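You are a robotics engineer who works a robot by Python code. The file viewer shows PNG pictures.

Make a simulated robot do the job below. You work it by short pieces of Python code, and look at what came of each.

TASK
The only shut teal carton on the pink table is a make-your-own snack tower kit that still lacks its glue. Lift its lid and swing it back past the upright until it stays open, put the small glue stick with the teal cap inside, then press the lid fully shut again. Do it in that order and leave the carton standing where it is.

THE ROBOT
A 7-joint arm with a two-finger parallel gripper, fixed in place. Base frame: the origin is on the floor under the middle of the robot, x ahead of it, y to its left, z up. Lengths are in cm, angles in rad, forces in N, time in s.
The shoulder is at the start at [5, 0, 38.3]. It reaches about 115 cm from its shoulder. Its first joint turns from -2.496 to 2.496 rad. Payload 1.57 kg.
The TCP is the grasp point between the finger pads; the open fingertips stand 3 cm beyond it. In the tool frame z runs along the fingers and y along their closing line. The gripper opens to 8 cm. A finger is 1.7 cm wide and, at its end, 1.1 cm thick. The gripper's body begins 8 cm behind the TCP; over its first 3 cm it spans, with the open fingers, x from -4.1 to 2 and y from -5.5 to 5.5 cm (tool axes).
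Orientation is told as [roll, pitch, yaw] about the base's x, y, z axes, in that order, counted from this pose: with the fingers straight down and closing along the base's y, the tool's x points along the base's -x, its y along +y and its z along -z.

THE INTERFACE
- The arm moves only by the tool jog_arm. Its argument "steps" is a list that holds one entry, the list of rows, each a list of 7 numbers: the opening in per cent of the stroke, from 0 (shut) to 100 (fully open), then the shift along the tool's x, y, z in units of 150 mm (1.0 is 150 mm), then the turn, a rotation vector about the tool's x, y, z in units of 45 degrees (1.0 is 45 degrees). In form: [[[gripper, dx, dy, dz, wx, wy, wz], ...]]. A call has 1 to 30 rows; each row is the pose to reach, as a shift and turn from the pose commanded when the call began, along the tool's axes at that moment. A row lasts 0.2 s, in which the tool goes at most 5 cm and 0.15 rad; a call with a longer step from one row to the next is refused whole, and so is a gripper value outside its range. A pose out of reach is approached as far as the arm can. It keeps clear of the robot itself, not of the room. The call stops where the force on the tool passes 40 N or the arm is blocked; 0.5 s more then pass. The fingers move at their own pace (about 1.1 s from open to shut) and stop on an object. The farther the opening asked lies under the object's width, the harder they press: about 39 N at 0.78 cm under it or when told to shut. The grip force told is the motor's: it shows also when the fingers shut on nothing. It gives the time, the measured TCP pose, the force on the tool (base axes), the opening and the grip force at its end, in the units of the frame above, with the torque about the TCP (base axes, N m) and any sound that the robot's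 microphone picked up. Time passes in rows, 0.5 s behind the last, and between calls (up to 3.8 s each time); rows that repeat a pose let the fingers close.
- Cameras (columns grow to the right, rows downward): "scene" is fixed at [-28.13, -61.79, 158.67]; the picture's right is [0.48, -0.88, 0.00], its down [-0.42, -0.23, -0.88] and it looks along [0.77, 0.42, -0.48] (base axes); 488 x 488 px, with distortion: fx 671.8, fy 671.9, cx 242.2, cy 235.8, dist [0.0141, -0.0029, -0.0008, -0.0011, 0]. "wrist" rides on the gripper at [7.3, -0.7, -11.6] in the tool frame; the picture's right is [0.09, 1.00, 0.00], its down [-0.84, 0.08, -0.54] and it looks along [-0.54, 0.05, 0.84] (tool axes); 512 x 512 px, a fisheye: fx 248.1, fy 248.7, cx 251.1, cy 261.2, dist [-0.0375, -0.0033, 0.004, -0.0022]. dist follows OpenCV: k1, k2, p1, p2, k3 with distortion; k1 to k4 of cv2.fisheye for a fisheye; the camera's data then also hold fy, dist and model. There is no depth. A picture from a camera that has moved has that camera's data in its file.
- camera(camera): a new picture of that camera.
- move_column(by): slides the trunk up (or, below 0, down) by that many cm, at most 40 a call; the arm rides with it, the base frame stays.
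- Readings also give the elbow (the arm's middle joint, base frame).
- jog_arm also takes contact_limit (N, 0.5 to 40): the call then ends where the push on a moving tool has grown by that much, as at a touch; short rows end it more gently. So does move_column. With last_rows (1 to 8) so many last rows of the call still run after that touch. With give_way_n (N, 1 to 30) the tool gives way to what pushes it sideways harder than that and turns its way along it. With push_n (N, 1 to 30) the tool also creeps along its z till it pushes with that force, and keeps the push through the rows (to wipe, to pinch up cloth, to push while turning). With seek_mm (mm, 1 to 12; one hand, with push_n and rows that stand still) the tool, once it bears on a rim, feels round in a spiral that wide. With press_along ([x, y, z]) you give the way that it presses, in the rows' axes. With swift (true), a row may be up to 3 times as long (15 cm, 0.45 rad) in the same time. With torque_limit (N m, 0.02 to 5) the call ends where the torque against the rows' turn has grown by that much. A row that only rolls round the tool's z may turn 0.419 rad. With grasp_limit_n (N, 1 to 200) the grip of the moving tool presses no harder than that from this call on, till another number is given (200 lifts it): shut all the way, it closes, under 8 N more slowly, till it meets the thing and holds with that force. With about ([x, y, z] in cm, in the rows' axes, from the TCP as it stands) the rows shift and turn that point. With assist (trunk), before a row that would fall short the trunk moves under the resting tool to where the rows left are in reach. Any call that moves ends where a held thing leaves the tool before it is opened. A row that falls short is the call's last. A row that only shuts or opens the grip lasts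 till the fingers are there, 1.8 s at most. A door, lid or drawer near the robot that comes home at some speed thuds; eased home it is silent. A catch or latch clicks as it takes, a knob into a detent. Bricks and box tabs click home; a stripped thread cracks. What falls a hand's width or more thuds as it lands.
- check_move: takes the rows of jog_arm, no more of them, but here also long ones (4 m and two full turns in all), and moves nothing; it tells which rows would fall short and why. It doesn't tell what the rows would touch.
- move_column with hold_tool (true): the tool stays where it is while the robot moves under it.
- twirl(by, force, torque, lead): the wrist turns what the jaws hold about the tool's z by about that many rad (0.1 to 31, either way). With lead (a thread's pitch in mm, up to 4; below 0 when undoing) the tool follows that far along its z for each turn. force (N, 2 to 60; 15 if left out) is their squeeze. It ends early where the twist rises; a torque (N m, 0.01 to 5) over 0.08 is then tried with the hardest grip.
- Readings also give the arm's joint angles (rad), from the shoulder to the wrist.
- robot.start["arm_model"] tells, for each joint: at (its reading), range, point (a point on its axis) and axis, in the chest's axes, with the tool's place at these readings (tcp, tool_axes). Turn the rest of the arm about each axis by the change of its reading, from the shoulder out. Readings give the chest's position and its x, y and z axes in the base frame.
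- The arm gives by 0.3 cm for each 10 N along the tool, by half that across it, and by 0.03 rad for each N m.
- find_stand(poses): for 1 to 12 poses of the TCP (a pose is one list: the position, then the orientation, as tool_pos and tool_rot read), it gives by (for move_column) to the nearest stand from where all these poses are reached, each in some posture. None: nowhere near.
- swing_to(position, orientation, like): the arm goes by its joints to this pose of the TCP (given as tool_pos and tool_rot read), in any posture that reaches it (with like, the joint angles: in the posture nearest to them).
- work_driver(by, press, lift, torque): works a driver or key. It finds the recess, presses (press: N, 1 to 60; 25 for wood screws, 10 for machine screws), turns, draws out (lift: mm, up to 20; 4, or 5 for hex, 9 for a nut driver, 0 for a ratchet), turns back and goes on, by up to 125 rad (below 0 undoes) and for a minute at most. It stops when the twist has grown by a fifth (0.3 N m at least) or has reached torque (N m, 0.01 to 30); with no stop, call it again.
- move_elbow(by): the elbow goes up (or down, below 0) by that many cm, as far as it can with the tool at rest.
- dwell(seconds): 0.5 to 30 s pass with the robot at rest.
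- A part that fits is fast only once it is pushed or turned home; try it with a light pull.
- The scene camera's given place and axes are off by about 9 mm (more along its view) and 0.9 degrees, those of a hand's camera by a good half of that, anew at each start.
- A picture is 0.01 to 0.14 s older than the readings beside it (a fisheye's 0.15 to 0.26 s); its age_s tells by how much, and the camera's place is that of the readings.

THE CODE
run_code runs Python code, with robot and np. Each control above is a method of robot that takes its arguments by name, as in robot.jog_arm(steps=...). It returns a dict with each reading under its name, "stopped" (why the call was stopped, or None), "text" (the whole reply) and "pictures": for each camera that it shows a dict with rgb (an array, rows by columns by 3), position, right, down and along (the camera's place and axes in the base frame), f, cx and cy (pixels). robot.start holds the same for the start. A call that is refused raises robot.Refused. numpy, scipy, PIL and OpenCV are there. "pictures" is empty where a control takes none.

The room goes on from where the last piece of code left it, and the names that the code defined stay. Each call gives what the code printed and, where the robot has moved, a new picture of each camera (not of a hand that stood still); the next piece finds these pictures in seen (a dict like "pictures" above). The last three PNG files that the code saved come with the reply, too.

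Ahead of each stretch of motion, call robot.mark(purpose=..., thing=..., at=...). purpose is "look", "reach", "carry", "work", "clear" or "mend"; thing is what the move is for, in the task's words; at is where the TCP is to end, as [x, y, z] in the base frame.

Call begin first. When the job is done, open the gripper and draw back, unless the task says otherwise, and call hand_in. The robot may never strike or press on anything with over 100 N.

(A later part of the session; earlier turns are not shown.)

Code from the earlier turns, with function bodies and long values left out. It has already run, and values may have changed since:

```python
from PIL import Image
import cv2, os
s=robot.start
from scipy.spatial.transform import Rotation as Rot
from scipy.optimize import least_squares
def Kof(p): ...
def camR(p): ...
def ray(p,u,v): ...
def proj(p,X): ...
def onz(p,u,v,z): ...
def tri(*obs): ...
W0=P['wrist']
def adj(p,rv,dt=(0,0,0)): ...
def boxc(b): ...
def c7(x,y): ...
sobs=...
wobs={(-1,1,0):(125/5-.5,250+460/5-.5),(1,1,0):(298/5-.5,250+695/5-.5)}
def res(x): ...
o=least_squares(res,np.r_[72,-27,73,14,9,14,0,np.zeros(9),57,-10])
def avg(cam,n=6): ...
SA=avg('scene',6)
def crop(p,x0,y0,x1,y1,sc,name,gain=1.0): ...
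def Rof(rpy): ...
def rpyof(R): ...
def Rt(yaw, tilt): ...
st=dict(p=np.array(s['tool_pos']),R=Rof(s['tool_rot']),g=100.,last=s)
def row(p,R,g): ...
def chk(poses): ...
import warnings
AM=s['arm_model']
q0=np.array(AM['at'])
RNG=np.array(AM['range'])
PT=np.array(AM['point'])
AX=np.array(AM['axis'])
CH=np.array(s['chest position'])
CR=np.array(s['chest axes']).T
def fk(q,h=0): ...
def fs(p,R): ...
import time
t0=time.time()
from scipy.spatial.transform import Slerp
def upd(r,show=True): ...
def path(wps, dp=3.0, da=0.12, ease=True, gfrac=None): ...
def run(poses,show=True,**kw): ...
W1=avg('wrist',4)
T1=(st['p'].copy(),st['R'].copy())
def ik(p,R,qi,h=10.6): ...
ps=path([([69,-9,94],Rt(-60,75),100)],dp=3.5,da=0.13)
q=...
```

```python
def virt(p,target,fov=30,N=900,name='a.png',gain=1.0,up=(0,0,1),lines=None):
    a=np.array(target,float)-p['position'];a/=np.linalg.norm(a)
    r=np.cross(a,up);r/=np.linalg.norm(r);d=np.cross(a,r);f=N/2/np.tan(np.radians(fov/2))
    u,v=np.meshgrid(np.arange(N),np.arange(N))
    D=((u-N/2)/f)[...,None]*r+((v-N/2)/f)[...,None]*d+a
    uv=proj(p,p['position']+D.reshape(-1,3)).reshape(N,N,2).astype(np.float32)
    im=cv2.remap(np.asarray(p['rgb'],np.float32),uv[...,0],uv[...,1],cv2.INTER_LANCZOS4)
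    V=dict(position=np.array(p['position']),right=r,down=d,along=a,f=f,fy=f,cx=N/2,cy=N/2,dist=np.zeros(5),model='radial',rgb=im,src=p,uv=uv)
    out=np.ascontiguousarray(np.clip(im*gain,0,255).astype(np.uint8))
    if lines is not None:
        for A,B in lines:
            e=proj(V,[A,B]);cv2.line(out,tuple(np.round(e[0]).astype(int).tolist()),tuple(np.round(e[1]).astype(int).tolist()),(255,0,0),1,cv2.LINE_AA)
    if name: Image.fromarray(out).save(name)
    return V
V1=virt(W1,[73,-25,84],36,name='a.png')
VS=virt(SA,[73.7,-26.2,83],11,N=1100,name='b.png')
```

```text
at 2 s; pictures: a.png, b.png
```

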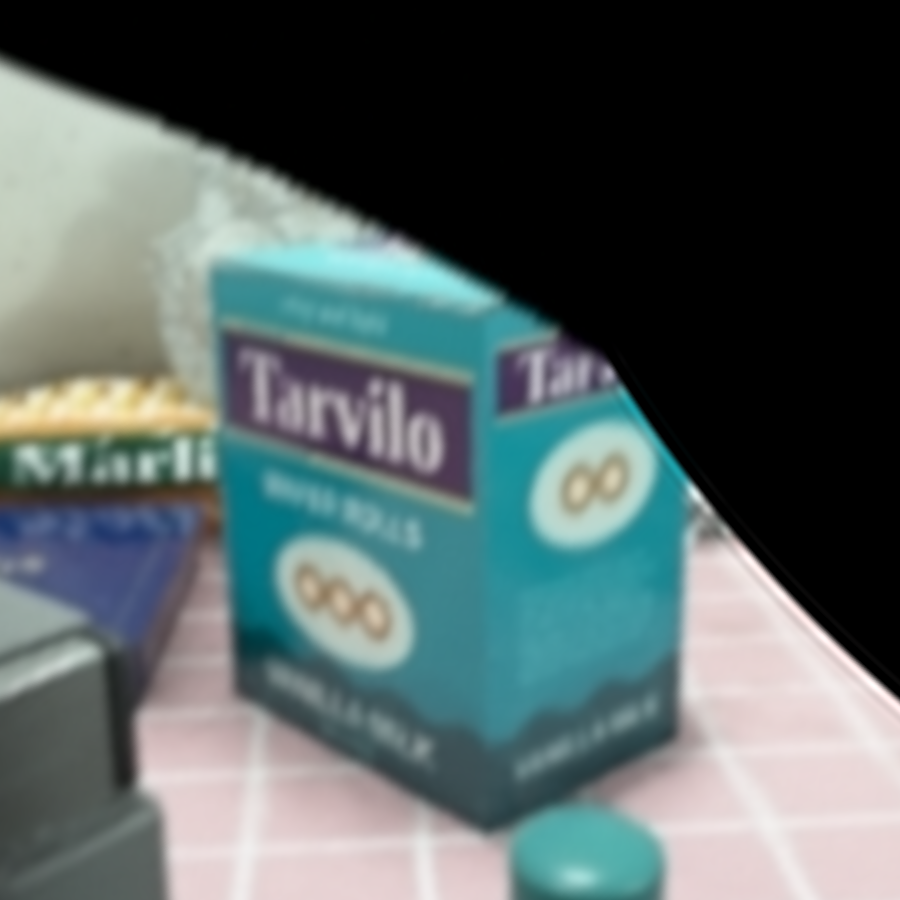

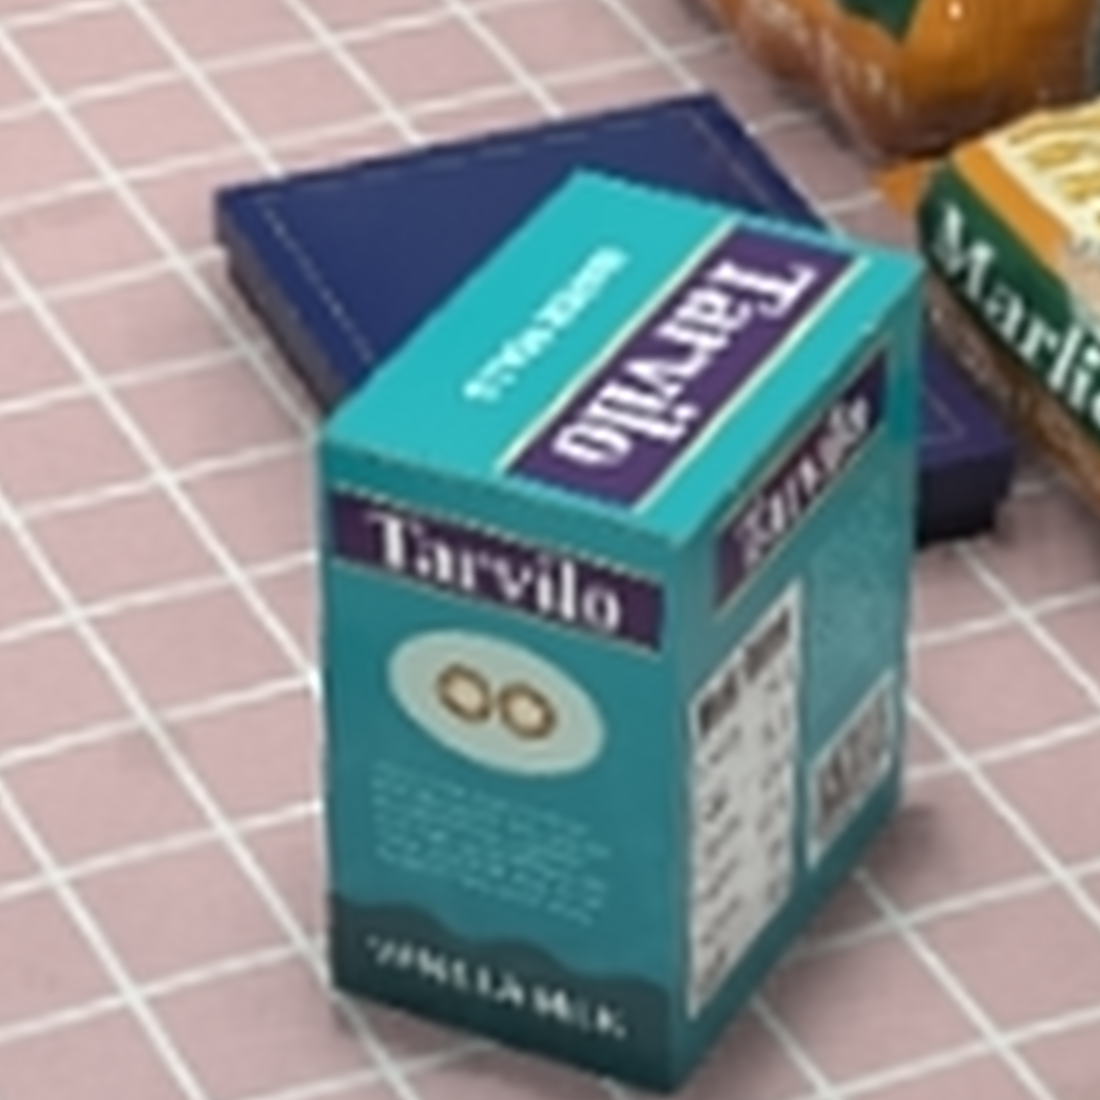

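```python
robot.mark(purpose='reach',thing="the teal carton's lid",at=[70.5,-13,93])
ps=path([([70.5,-13,93],Rt(-62,75),100)],dp=3.5,da=0.13)
print(chk(ps))
for p,R,g in ps:
    tip=p+R@[0,-4.5,3];print(tip,np.linalg.norm(tip-[56.6,-9.5,84.5]).round(1))
```

```text
every row is in reach
[53.521  2.252 81.631] 12.5
[54.403  1.061 82.266] 11.0
[55.636 -0.625 83.173] 9.0
[56.839 -2.29  84.077] 7.2
[58.014 -3.933 84.974] 5.8
[59.163 -5.551 85.859] 4.9
[60.289 -7.145 86.73 ] 4.9
[61.395 -8.713 87.584] 5.8
[ 62.486 -10.255  88.416] 7.1
[ 63.564 -11.772  89.226] 8.7
[ 64.634 -13.264  90.009] 10.4
[ 65.699 -14.731  90.765] 12.2
[ 66.764 -16.176  91.492] 14.0
[ 67.512 -17.175  91.984] 15.3
[ 67.887 -17.671  92.224] 15.9
at 2 s; pictures: scene, wrist
```

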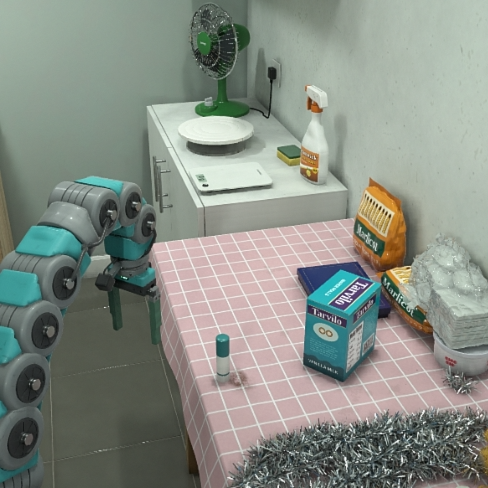

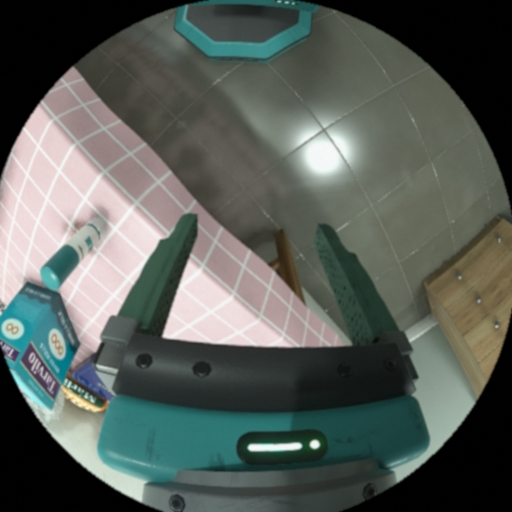

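```python
ps=path([([70.5,-13,93],Rt(-62,75),45)],dp=3.5,da=0.13)
p0=st['p'].copy();L=np.linalg.norm(ps[-1][0]-p0)
ps=[(p+np.sin(np.pi*np.linalg.norm(p-p0)/L)*np.array([1.5,1.5,0.7]),R,g) for p,R,g in ps]
c=chk(ps);print(c)
if c.startswith('every'):
    run(ps)
    W2=avg('wrist',4);S2=avg('scene',3);T2=(st['p'].copy(),st['R'].copy())
    V2=virt(W2,[74,-22,84],55,N=1100,name='a.png')
    virt(W2,[74,-22,90],36,N=1100,name='b.png')
```

```text
every row is in reach
t: 5.9
tool_pos: [70.34, -13.14, 93.1]
tool_rot: [-0.003, -1.307, -1.081]
force: [-0.2, 0.6, 0.2]
wrist_torque: [0.01, -0.01, 0.01]
finger_gap: 3.71
grip_force: 0.1
joint angles: [0.609, 0.106, -0.487, 0.178, -0.284, 0.415, 1.258]
elbow: [34.72, 10.82, 96.54]
joints allow a turn about the tool's z of: [1.745, -4.538]
trunk travel left (down, up): [-20.9, 0.1]
chest position: [0.05, 0.17, 57.34]
chest axes: [[1.0, -0.0001, -0.0018], [0.0001, 1.0, -0.0013], [0.0018, 0.0013, 1.0]]
at 6 s; pictures: scene, wrist, a.png, b.png
```

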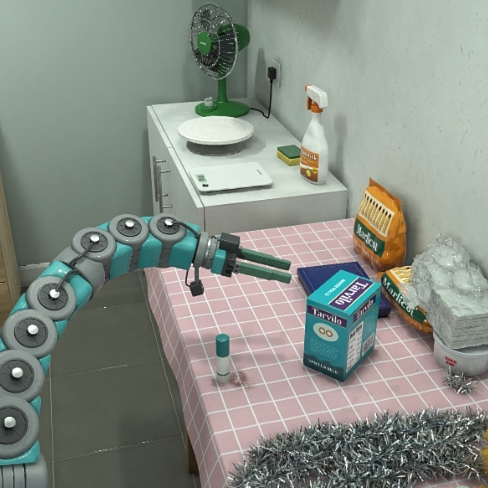

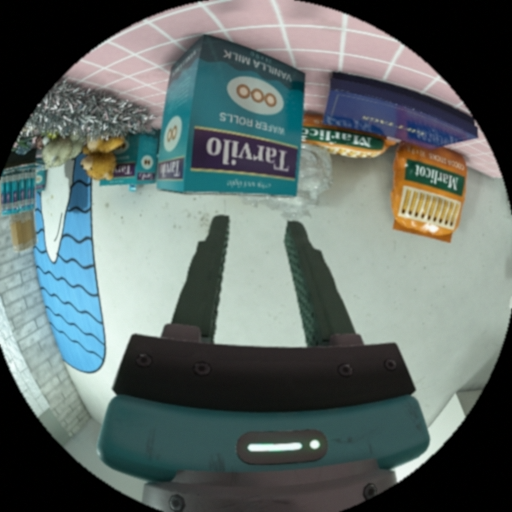

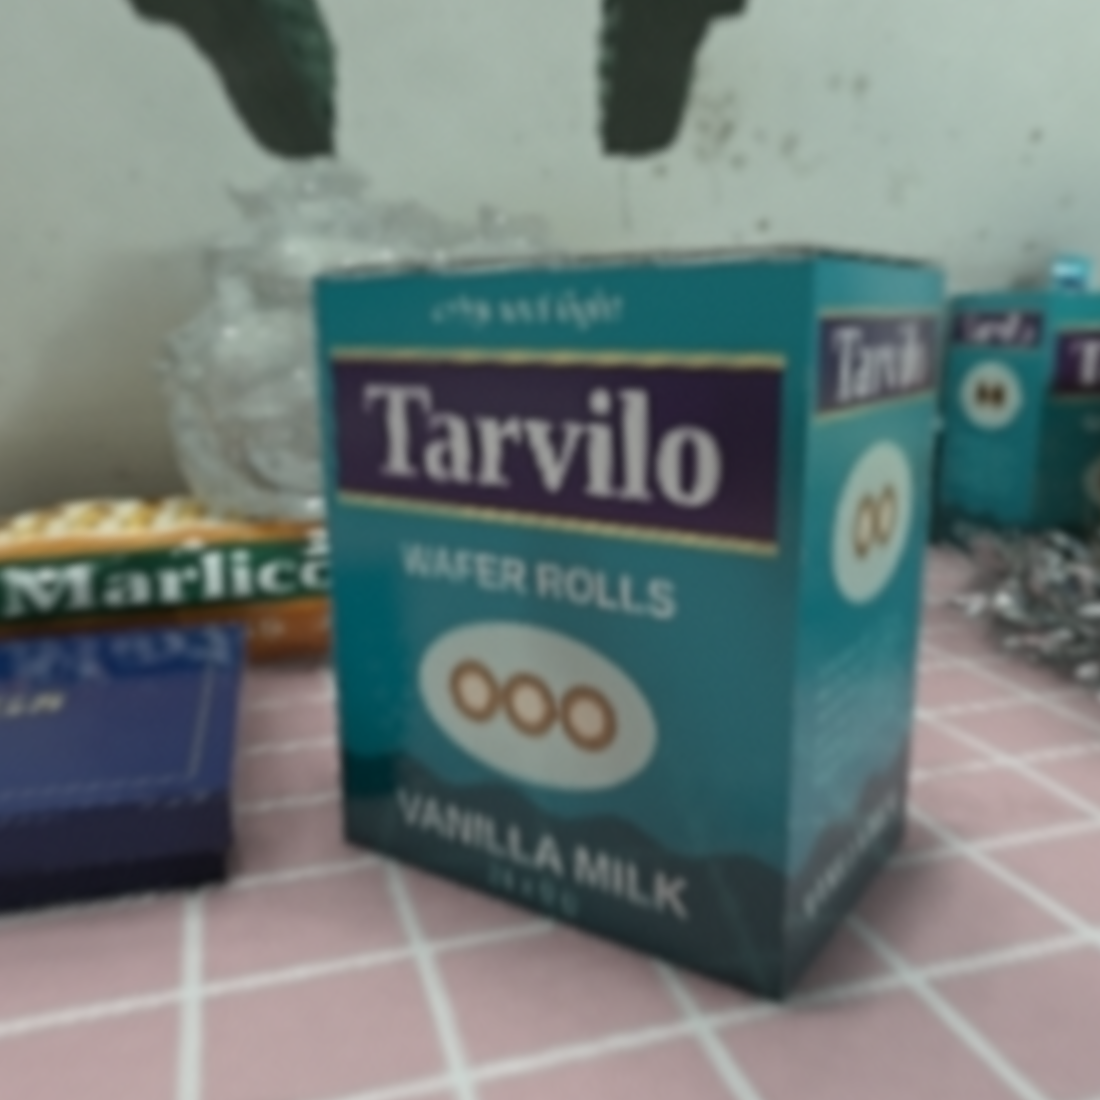

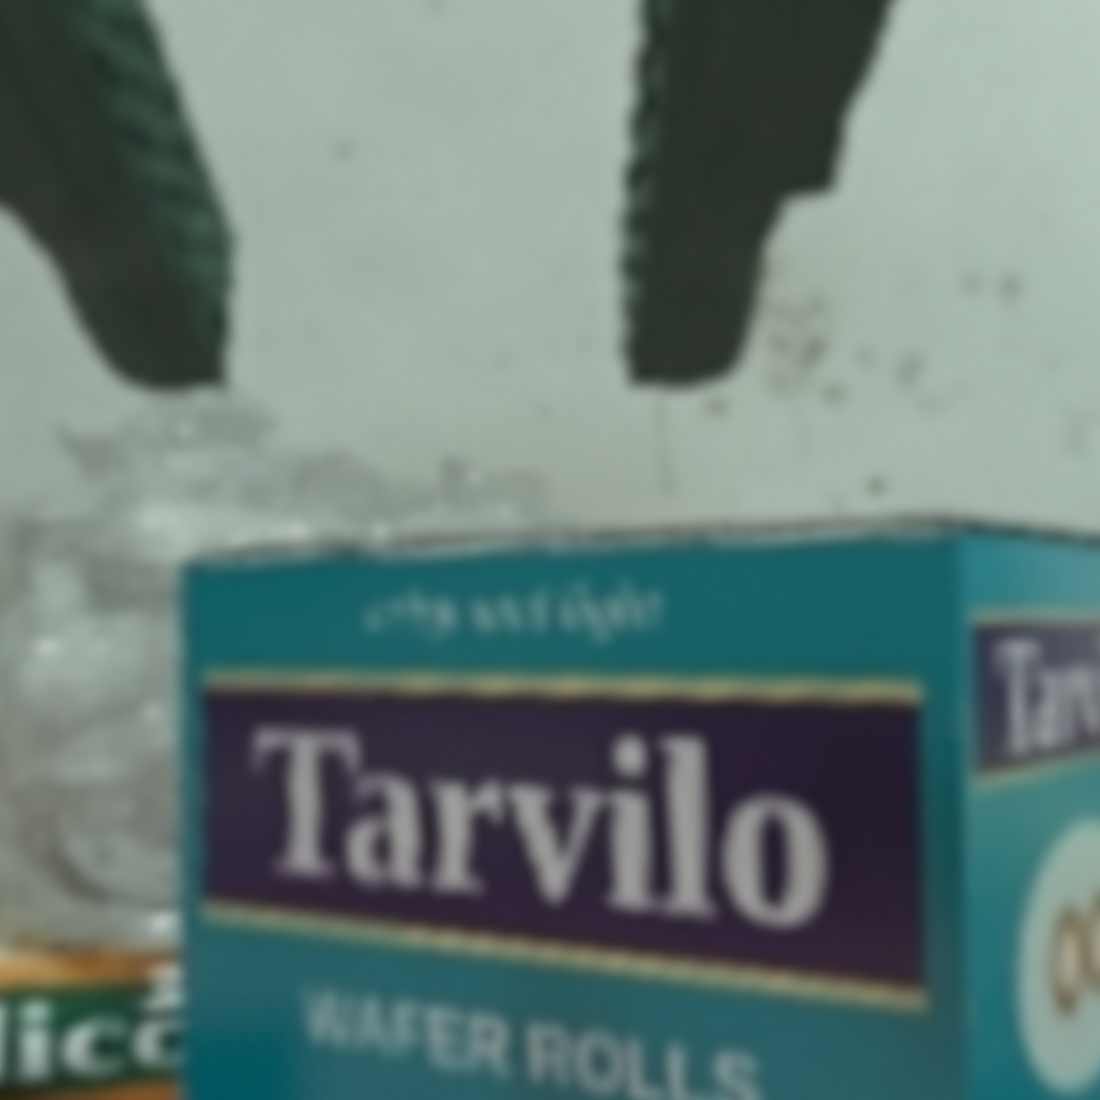

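```python
W2=avg('wrist',10)
o_,d_=ray(W2,125,165);virt(W2,o_+d_*50,30,N=900,name='a.png',gain=1.3)
o_,d_=ray(W2,185,190);virt(W2,o_+d_*50,16,N=1000,name='b.png',gain=1.3)
o_,d_=ray(W2,270,195);virt(W2,o_+d_*50,18,N=1000,name='c.png',gain=1.3)
print(W2['position'])
```

```text
[63.55 -1.87 89.28]
at 6 s; pictures: a.png, b.png, c.png
```

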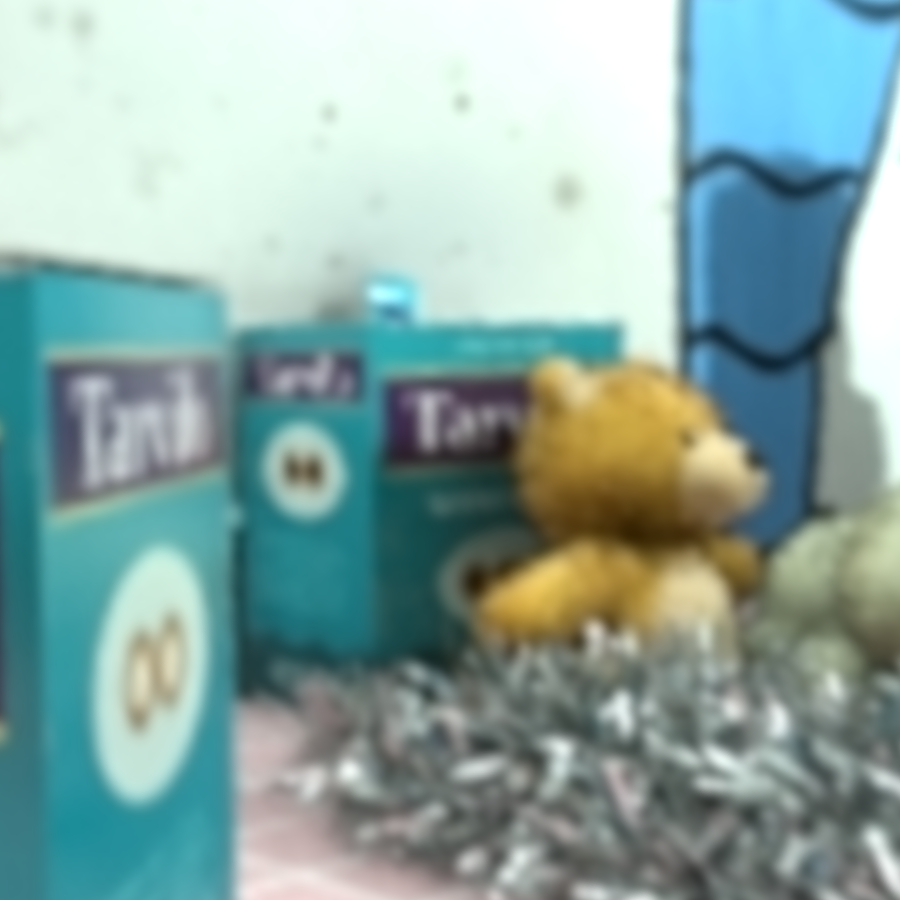

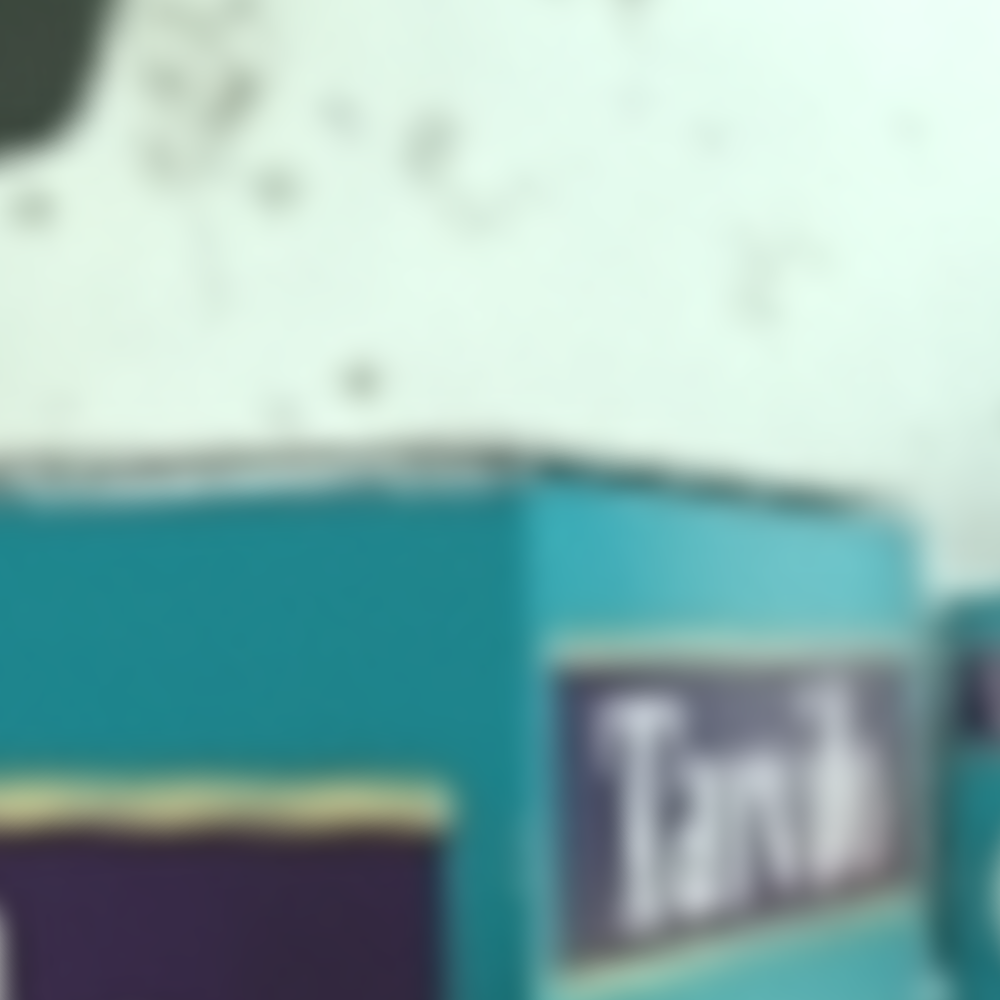

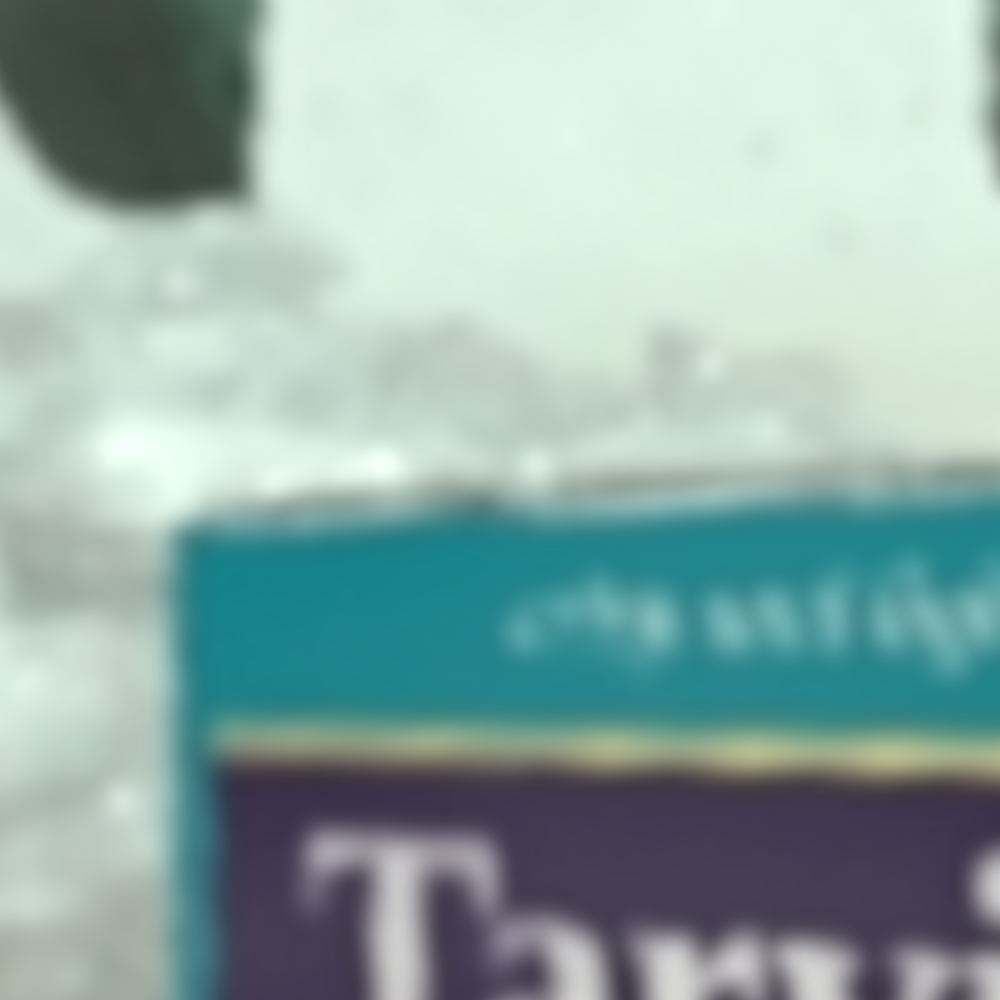

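```python
im=np.clip(W2['rgb'][176:206,150:305]*1.3,0,255).astype(np.uint8)[::-1,::-1]
Image.fromarray(np.vstack([im[:,:80],im[:,75:]])).resize((80*16,60*16),Image.NEAREST).save('a.png')
crop(W2,165,205,365,350,6,'b.png',gain=1.6)
crop(S2,215,235,335,325,10,'c.png')
```

```text
at 6 s; pictures: a.png, b.png, c.png
```

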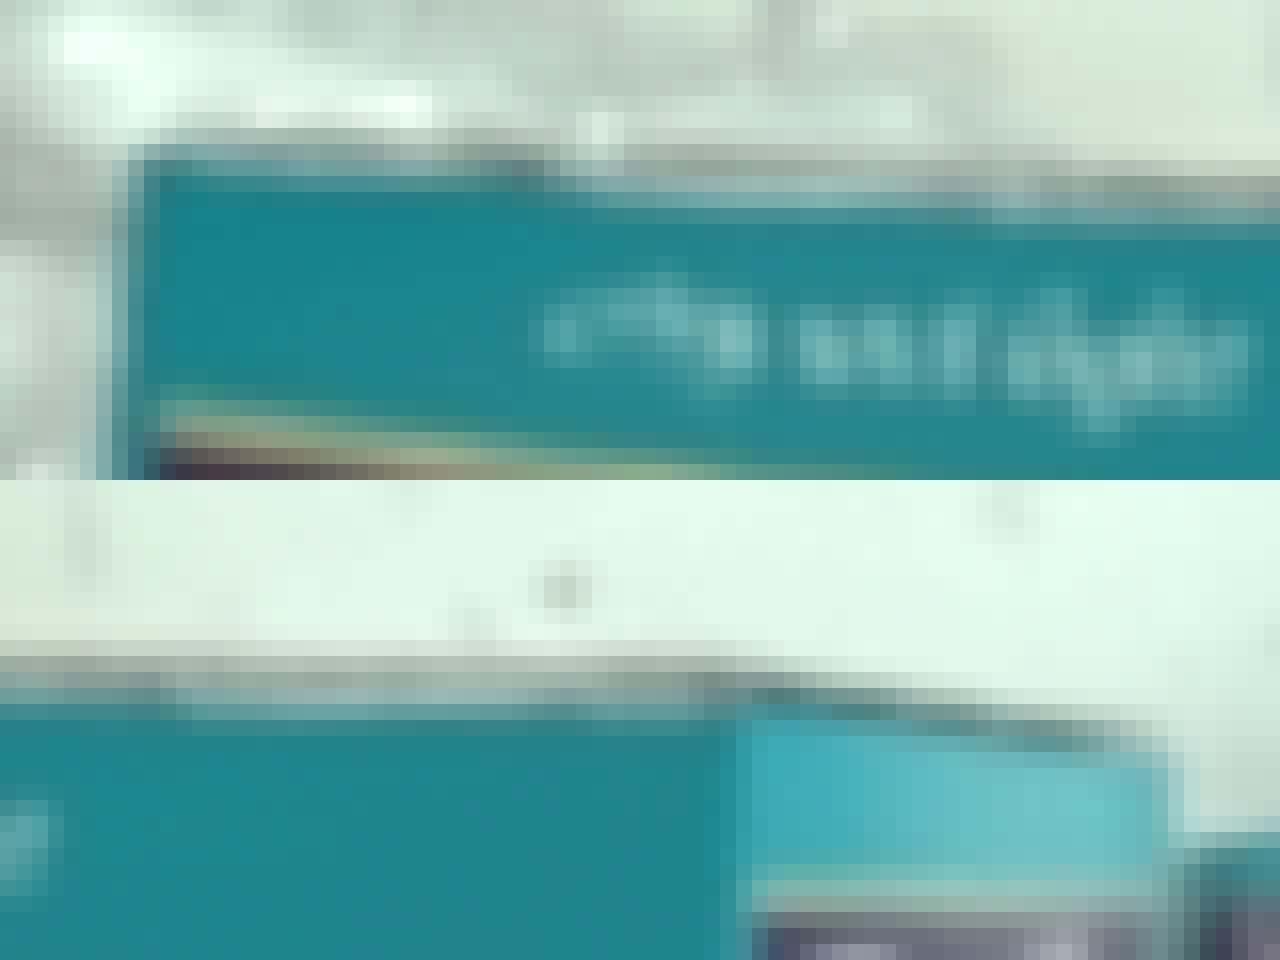

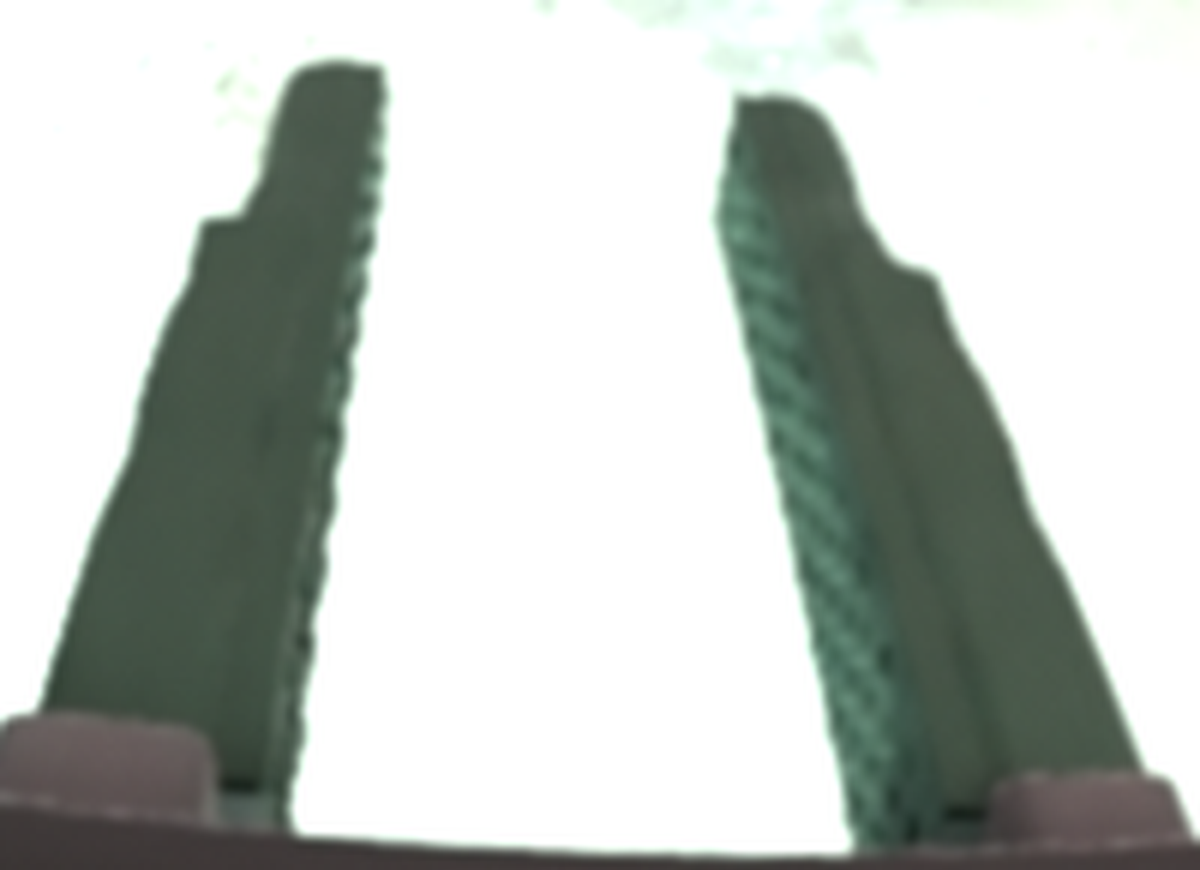

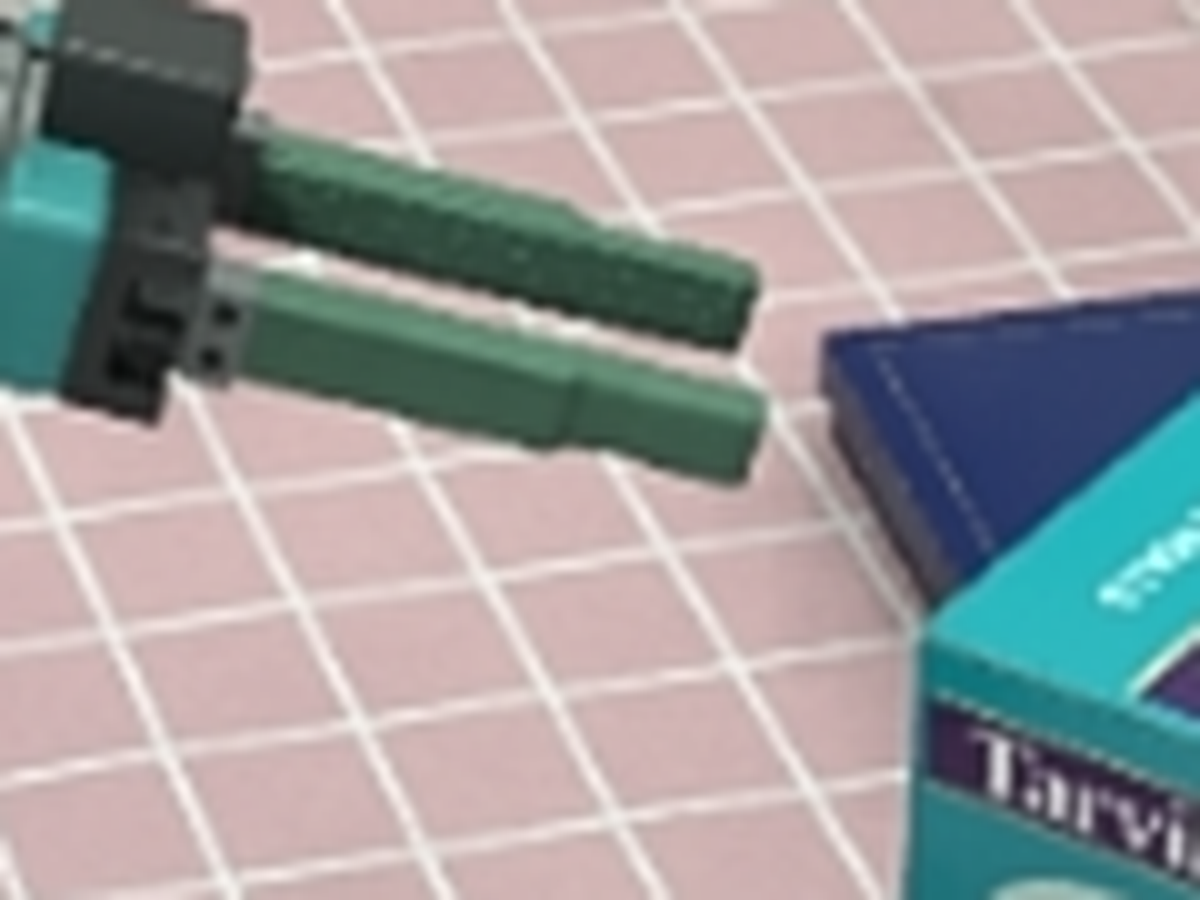

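```python
def top(p,z,x0=35,x1=105,y0=-45,y1=25,sc=12):
    xs,ys=np.meshgrid(np.arange(x0,x1,1/sc),np.arange(y1,y0,-1/sc))
    uv=proj(p,np.c_[xs.ravel(),ys.ravel(),np.full(xs.size,z)]).reshape(*xs.shape,2).astype(np.float32)
    return np.clip(cv2.remap(np.asarray(p['rgb'],np.float32),uv[...,0],uv[...,1],cv2.INTER_CUBIC),0,255).astype(np.uint8)
Sc=adj(SA,o.x[7:10],o.x[10:13])
a=top(Sc,74.8);b=top(W1,74.8);c=top(W2,74.8)
Image.fromarray(a).save('a.png');Image.fromarray(np.hstack([b,c])).save('b.png')
```

```text
at 6 s; pictures: a.png, b.png
```

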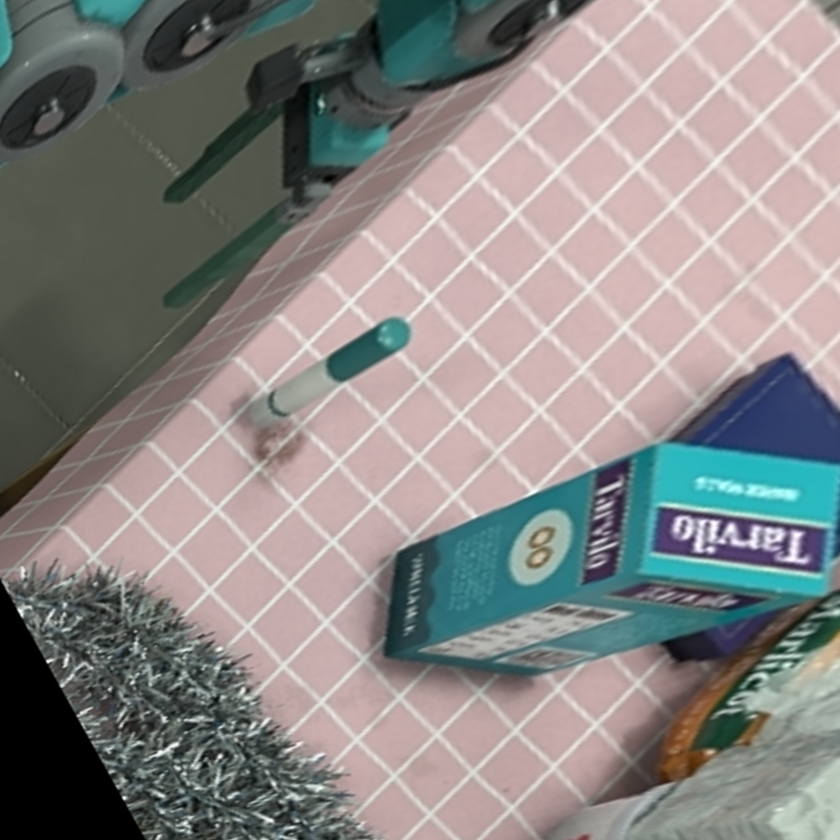

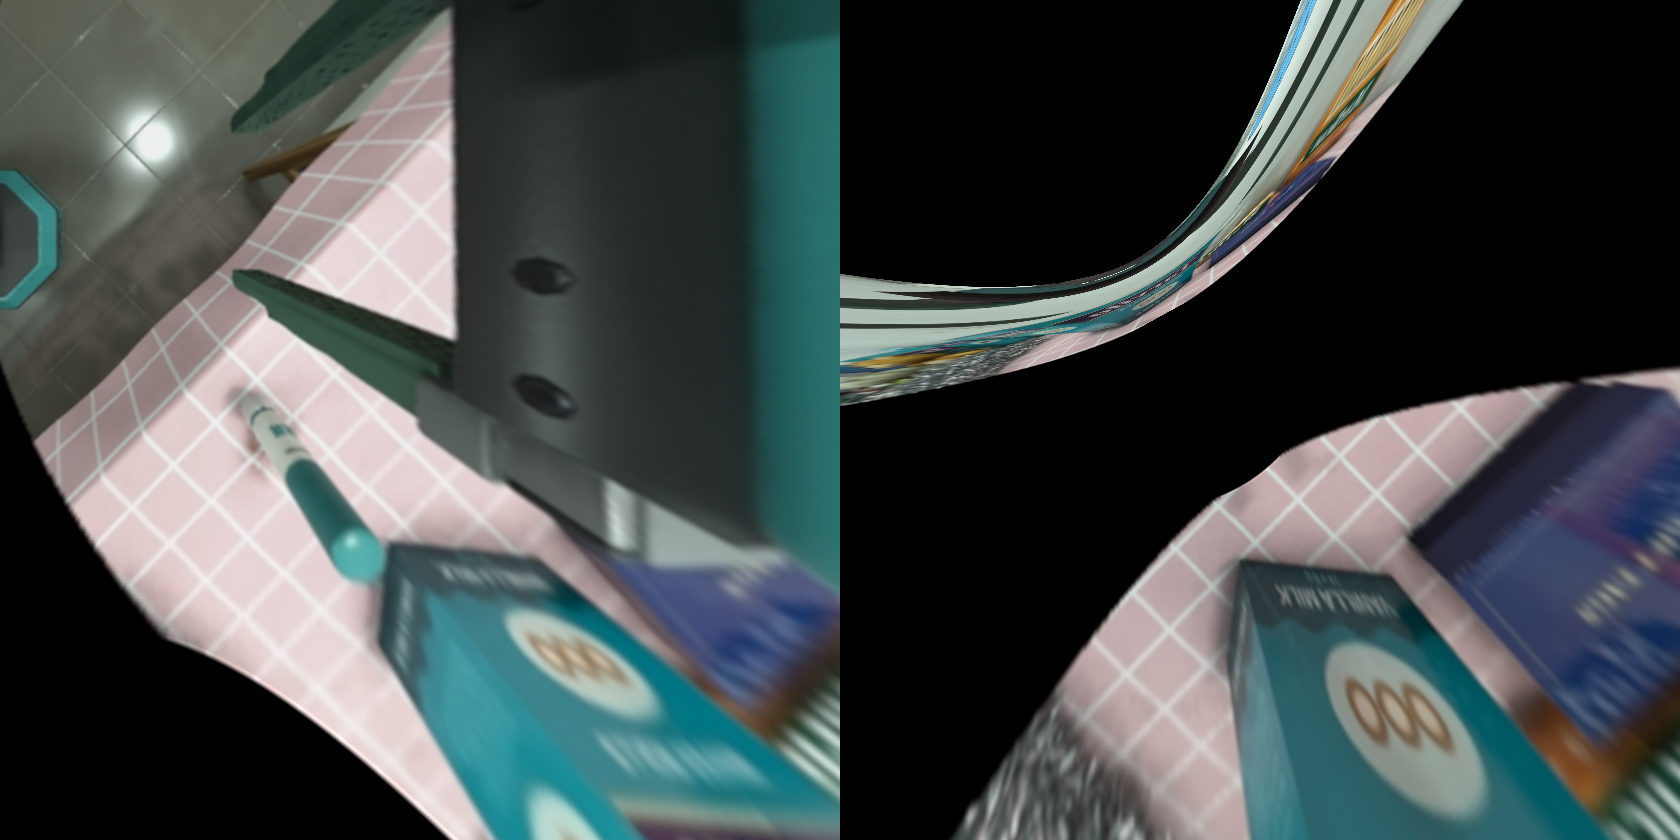

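```python
from scipy import ndimage as ni
def crosses(p,z=74.8,x0=35,x1=125,y0=-50,y1=35,sc=12,thr=0.75):
    xs,ys=np.meshgrid(np.arange(x0,x1,1/sc),np.arange(y1,y0,-1/sc));X=np.c_[xs.ravel(),ys.ravel(),np.full(xs.size,z)]
    uv=proj(p,X).reshape(*xs.shape,2).astype(np.float32)
    D=X-p['position'];ok=((D@p['along'])/np.linalg.norm(D,axis=1)>0.45).reshape(xs.shape)
    im=cv2.remap(np.asarray(p['rgb'],np.float32),uv[...,0],uv[...,1],cv2.INTER_CUBIC)
    pink=ok&(im[...,0]>120)&(im[...,0]>im[...,1]-14)&(im[...,2]>100)&(((xs-37.6)*0.70-(ys+20.8)*0.714)>1)
    pink=ni.binary_erosion(pink,iterations=13)
    a,b=np.meshgrid(np.arange(-12,13),np.arange(-12,13));T=np.maximum(np.exp(-((a+b)**2/2)/(2*2.2**2)),np.exp(-((a-b)**2/2)/(2*2.2**2))).astype(np.float32)
    m=cv2.matchTemplate(np.pad(im[...,1],12,mode='edge'),T,cv2.TM_CCOEFF_NORMED)
    out=[]
    for i,j in np.argwhere((m==ni.maximum_filter(m,25))&(m>thr)&pink):
        di=0.5*(m[i-1,j]-m[i+1,j])/(m[i-1,j]-2*m[i,j]+m[i+1,j]);dj=0.5*(m[i,j-1]-m[i,j+1])/(m[i,j-1]-2*m[i,j]+m[i,j+1])
        Xw=np.array([x0+(j+dj)/sc,y1-(i+di)/sc,z]);out.append(np.r_[Xw,proj(p,Xw)[0]])
    return np.array(out)
T0=(np.array(s['tool_pos']),Rof(s['tool_rot']))
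views={'S':(SA,None),'W0':(W0,T0),'W1':(W1,T1),'W2':(W2,T2)}
CRS={k:crosses(Sc if k=='S' else v[0]) for k,v in views.items()}
g=np.array([35+178/12,25-472/12,np.radians(44.3),4.95,4.95])
def gidx(g,X):
    d=X[:,:2]-g[:2];return np.c_[(d@[np.cos(g[2]),np.sin(g[2])])/g[3],(d@[np.sin(g[2]),-np.cos(g[2])])/g[4]]
def gpos(g,I,z):
    return np.c_[g[:2]+np.outer(I[:,0]*g[3],[np.cos(g[2]),np.sin(g[2])])+np.outer(I[:,1]*g[4],[np.sin(g[2]),-np.cos(g[2])]),np.full(len(I),z)]
for it in range(3):
    I=np.round(gidx(g,CRS['S']));g=least_squares(lambda g:(gpos(g,I,0)[:,:2]-CRS['S'][:,:2]).ravel(),g,loss='soft_l1',f_scale=.2).x
print(g)
for k,C in CRS.items():
    e=gidx(g,C);print(k,len(C),np.abs(e-np.round(e)).max(0),(e-np.round(e)).mean(0))
```

```text
[ 49.288 -13.652   0.776   5.002   5.018]
S 107 [0.036 0.499] [-0.003 -0.019]
W0 4 [0.044 0.471] [ 0.025 -0.049]
W1 19 [0.097 0.497] [ 0.017 -0.101]
W2 9 [0.083 0.468] [-0.029 -0.326]
at 6 s; pictures: none, as the robot has not moved
```

```python
e=gidx(g,CRS['S']);print(np.sort(e[:,1]*g[4]).round(1))
```

```text
[ 0.7  0.7  0.7  0.7  0.7  0.7  0.7  0.8  0.8  0.8  0.9  0.9  0.9  0.9
  5.   5.1  5.1  5.1  5.1  5.1  5.1  5.1  5.3  5.3  5.3  9.4  9.4  9.4
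  9.4  9.5  9.5  9.5  9.6  9.6  9.6  9.6  9.6  9.7  9.7 13.8 13.8 13.8
 13.8 13.8 13.9 13.9 13.9 13.9 14.  14.  14.  14.  14.1 18.2 18.2 18.2
 18.2 18.2 18.3 18.3 18.3 18.3 18.4 18.4 18.5 22.5 22.5 22.5 22.6 22.6
 22.6 22.7 22.7 22.9 26.9 26.9 26.9 27.  27.  27.2 27.2 31.2 31.3 31.3
 31.4 31.5 31.5 35.6 35.7 35.7 35.7 35.9 35.9 35.9 35.9 40.  40.  40.
 40.1 40.2 40.2 40.3 40.3 40.3 44.4 44.4 44.4]
at 6 s; pictures: none, as the robot has not moved
```

```python
g=np.array([49.288+.8*.7,-13.652-.8*.714,0.776,5.0,4.36])
for it in range(3):
    I=np.round(gidx(g,CRS['S']));g=least_squares(lambda g:(gpos(g,I,0)[:,:2]-CRS['S'][:,:2]).ravel(),g,loss='soft_l1',f_scale=.2).x
GI={}
for k,C in CRS.items():
    e=gidx(g,C);GI[k]=np.round(e);print(k,len(C),np.abs(e-np.round(e)).max(0))
# nominal mount
mR=T2[1].T@camR(W2);mp=T2[1].T@(W2['position']-T2[0]);print(mp,T0[1].T@(W0['position']-T0[0]),T1[1].T@(W1['position']-T1[0]))
def wcam(p,T,m,dv=np.zeros(6)):
    q=adj(p,T[1]@m[:3],T[1]@m[3:6]); return adj(q,dv[:3],dv[3:]+np.cross(dv[:3],q['position']-T[0]))
def edgepts(p,A,B,n=14,w=4,lo=.08,hi=.92,feat=None):
    im=np.asarray(p['rgb'],float);out=[]
    for t in np.linspace(lo,hi,n):
        X=A+(B-A)*t;u=proj(p,[X,X+(B-A)*1e-3]);d=u[1]-u[0];d/=np.linalg.norm(d);nn=np.array([-d[1],d[0]])
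        ss=np.arange(-w,w+.01,.25);pr=0
        for k in(-1,0,1):
            q=u[0]+np.outer(ss,nn)+k*d
            pr=pr+np.stack([ni.map_coordinates(im[...,c],[q[:,1],q[:,0]],order=1) for c in range(3)],1)/3
        gr=np.linalg.norm(ni.gaussian_filter1d(pr,2.5,axis=0,order=1,mode='nearest'),axis=1);i=np.argmax(gr)
        if 1<i<len(ss)-2 and gr[i]>2.5:
            di=0.5*(gr[i-1]-gr[i+1])/(gr[i-1]-2*gr[i]+gr[i+1]);out.append((t,u[0]+(ss[i]+di*.25)*nn,nn))
    return out
EDG={'S':[((-1,1,1),(1,1,1)),((1,1,1),(1,-1,1)),((-1,1,1),(-1,-1,1)),((-1,-1,1),(1,-1,1)),((-1,1,0),(-1,1,1)),((1,-1,0),(1,-1,1)),((-1,1,0),(-1,-1,0)),((-1,-1,0),(1,-1,0))],
 'W0':[((-1,1,0),(1,1,0))],
 'W1':[((-1,1,0),(1,1,0)),((-1,1,0),(-1,-1,0)),((1,1,0),(1,1,1))],
 'W2':[((-1,1,0),(1,1,0)),((-1,1,0),(-1,-1,0)),((1,1,0),(1,1,1)),((-1,1,0),(-1,1,1)),((-1,-1,0),(-1,-1,1)),((-1,1,1),(1,1,1))]}
def vp(V,x,y): return V['uv'][int(y),int(x)].astype(float)
CORN={'S':sobs,'W0':wobs,'W1':{(1,1,1):vp(V1,210,265),(1,1,0):vp(V1,235,692),(-1,1,0):vp(V1,485,832),(-1,-1,0):vp(V1,680,738)},
 'W2':{(1,1,1):vp(V2,313,280),(1,1,0):vp(V2,343,841),(-1,1,0):vp(V2,781,1000),(-1,-1,0):vp(V2,904,840),(-1,1,1):vp(V2,814,259),(-1,-1,1):vp(V2,944,270)}}
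FW=[([0.85,-3.71/2,3],[165+385/6-.5,205+66/6-.5]),([0.85,3.71/2,3],[165+736/6-.5,205+96/6-.5]),([-0.85,3.71/2,3],[165+714/6-.5,205+215/6-.5])]
FS=[(T2,[0.85,3.71/2,3],[215+73.8-.5,235+35.2-.5]),(T2,[-0.85,3.71/2,3],[215+75.8-.5,235+28.8-.5]),(T0,[0,4.55,3],[121.5,371]),(T0,[0,-4.55,3],[158.7,386])]
def cams(x):
    C={'S':adj(SA,x[7:10],x[10:13])}
    for i,k in enumerate([k for k in views if k!='S']): C[k]=wcam(*views[k],x[13:19],x[24+6*i:30+6*i])
    return C
def bx(x,k):
    B=boxc(x[:7])
    if k=='S':
        for kk in B:
            if kk[2]: B[kk]=B[kk]+[0,0,0.22 if kk[1]==1 else 0.07]
    return B
def res(x,E):
    C=cams(x);r=[]
    for k in views:
        B=bx(x,k)
        if len(CRS[k]): r+=list(((proj(C[k],gpos(x[19:24],GI[k],x[2]))-CRS[k][:,3:])/0.3).ravel())
        if E is None:
            for kk,u in CORN.get(k,{}).items(): r+=list((proj(C[k],B[kk])[0]-u)/0.7)
        else:
            for (a,b),pts in E[k]:
                if pts:
                    U=proj(C[k],[B[a]+(B[b]-B[a])*t for t,u,nn in pts]);r+=[(U[i]-u)@nn/0.4 for i,(t,u,nn) in enumerate(pts)]
    Cw=wcam(W2,T2,x[13:19])
    for X,u in FW: r+=list((proj(Cw,T2[0]+T2[1]@X)[0]-u)/1.0)
    for T,X,u in FS: r+=list((proj(C['S'],T[0]+T[1]@X)[0]-u)/1.0)
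    r+=list(x[7:10]/0.012)+list(x[10:13]/0.8)+list(x[13:16]/0.007)+list(x[16:19]/0.35)
    r+=list((x[24:].reshape(-1,6)/[.003,.003,.003,.1,.1,.1]).ravel())
    return np.array(r)
x=np.r_[o.x[:13],np.zeros(6),g,np.zeros(18)]
x=least_squares(res,x,args=(None,),loss='soft_l1',x_scale='jac').x;print(x[:7])
for it in range(2):
    C=cams(x);E={k:[((a,b),edgepts(C[k],bx(x,k)[a],bx(x,k)[b],w=3)) for a,b in EDG[k]] for k in views}
    oo=least_squares(res,x,args=(E,),loss='soft_l1',x_scale='jac');x=oo.x
print('box',x[:7],'\nscene',x[7:13],'\nmount',x[13:19],'\ngrid',x[19:24],'\n',x[24:].reshape(-1,6),np.sqrt(np.mean(oo.fun**2)));print(oo.fun[-44:-30])
print(np.sqrt(np.diag(np.linalg.inv(oo.jac.T@oo.jac)))[:19])
def blines(b):
    B=boxc(b);ks=list(B);return [(B[a],B[c]) for a in ks for c in ks if a<c and sum(i!=j for i,j in zip(a,c))==1]
C=cams(x)
virt(C['W2'],[74,-22,84],50,N=1000,name='a.png',lines=blines(x[:7]));virt(C['S'],[73.7,-26.2,83],11,N=1000,name='b.png',lines=blines(x[:7]));
```

```text
S 107 [0.049 0.03 ]
W0 4 [0.052 0.352]
W1 19 [0.083 0.31 ]
W2 9 [0.08  0.182]
[  7.114  -0.725 -11.687] [  7.333  -0.735 -11.513] [  7.503  -0.575 -11.643]
[ 73.582 -26.287  74.996  12.891   8.658  15.217  -0.123]
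box [ 73.535 -26.23   74.971  12.785   8.847  15.252  -0.12 ] 
scene [ 0.007 -0.014  0.016 -0.329 -0.236 -0.49 ] 
mount [-0.005 -0.004  0.007  0.042 -0.438 -0.544] 
grid [ 49.583 -14.514   0.784   5.017   4.379] 
 [[ 0.    -0.001 -0.     0.036  0.013 -0.02 ]
 [ 0.001 -0.     0.     0.157 -0.091  0.076]
 [ 0.001  0.    -0.    -0.045  0.029  0.011]] 0.962623372120294
[ 2.852 -0.944 -0.286 -1.432 -0.263  0.873 -0.087  0.672  0.497 -0.231
  0.686 -1.106  0.312 -1.478]
[0.129 0.13  0.113 0.059 0.044 0.068 0.003 0.001 0.001 0.003 0.401 0.367
 0.305 0.002 0.002 0.003 0.072 0.071 0.093]
at 6 s; pictures: a.png, b.png
```

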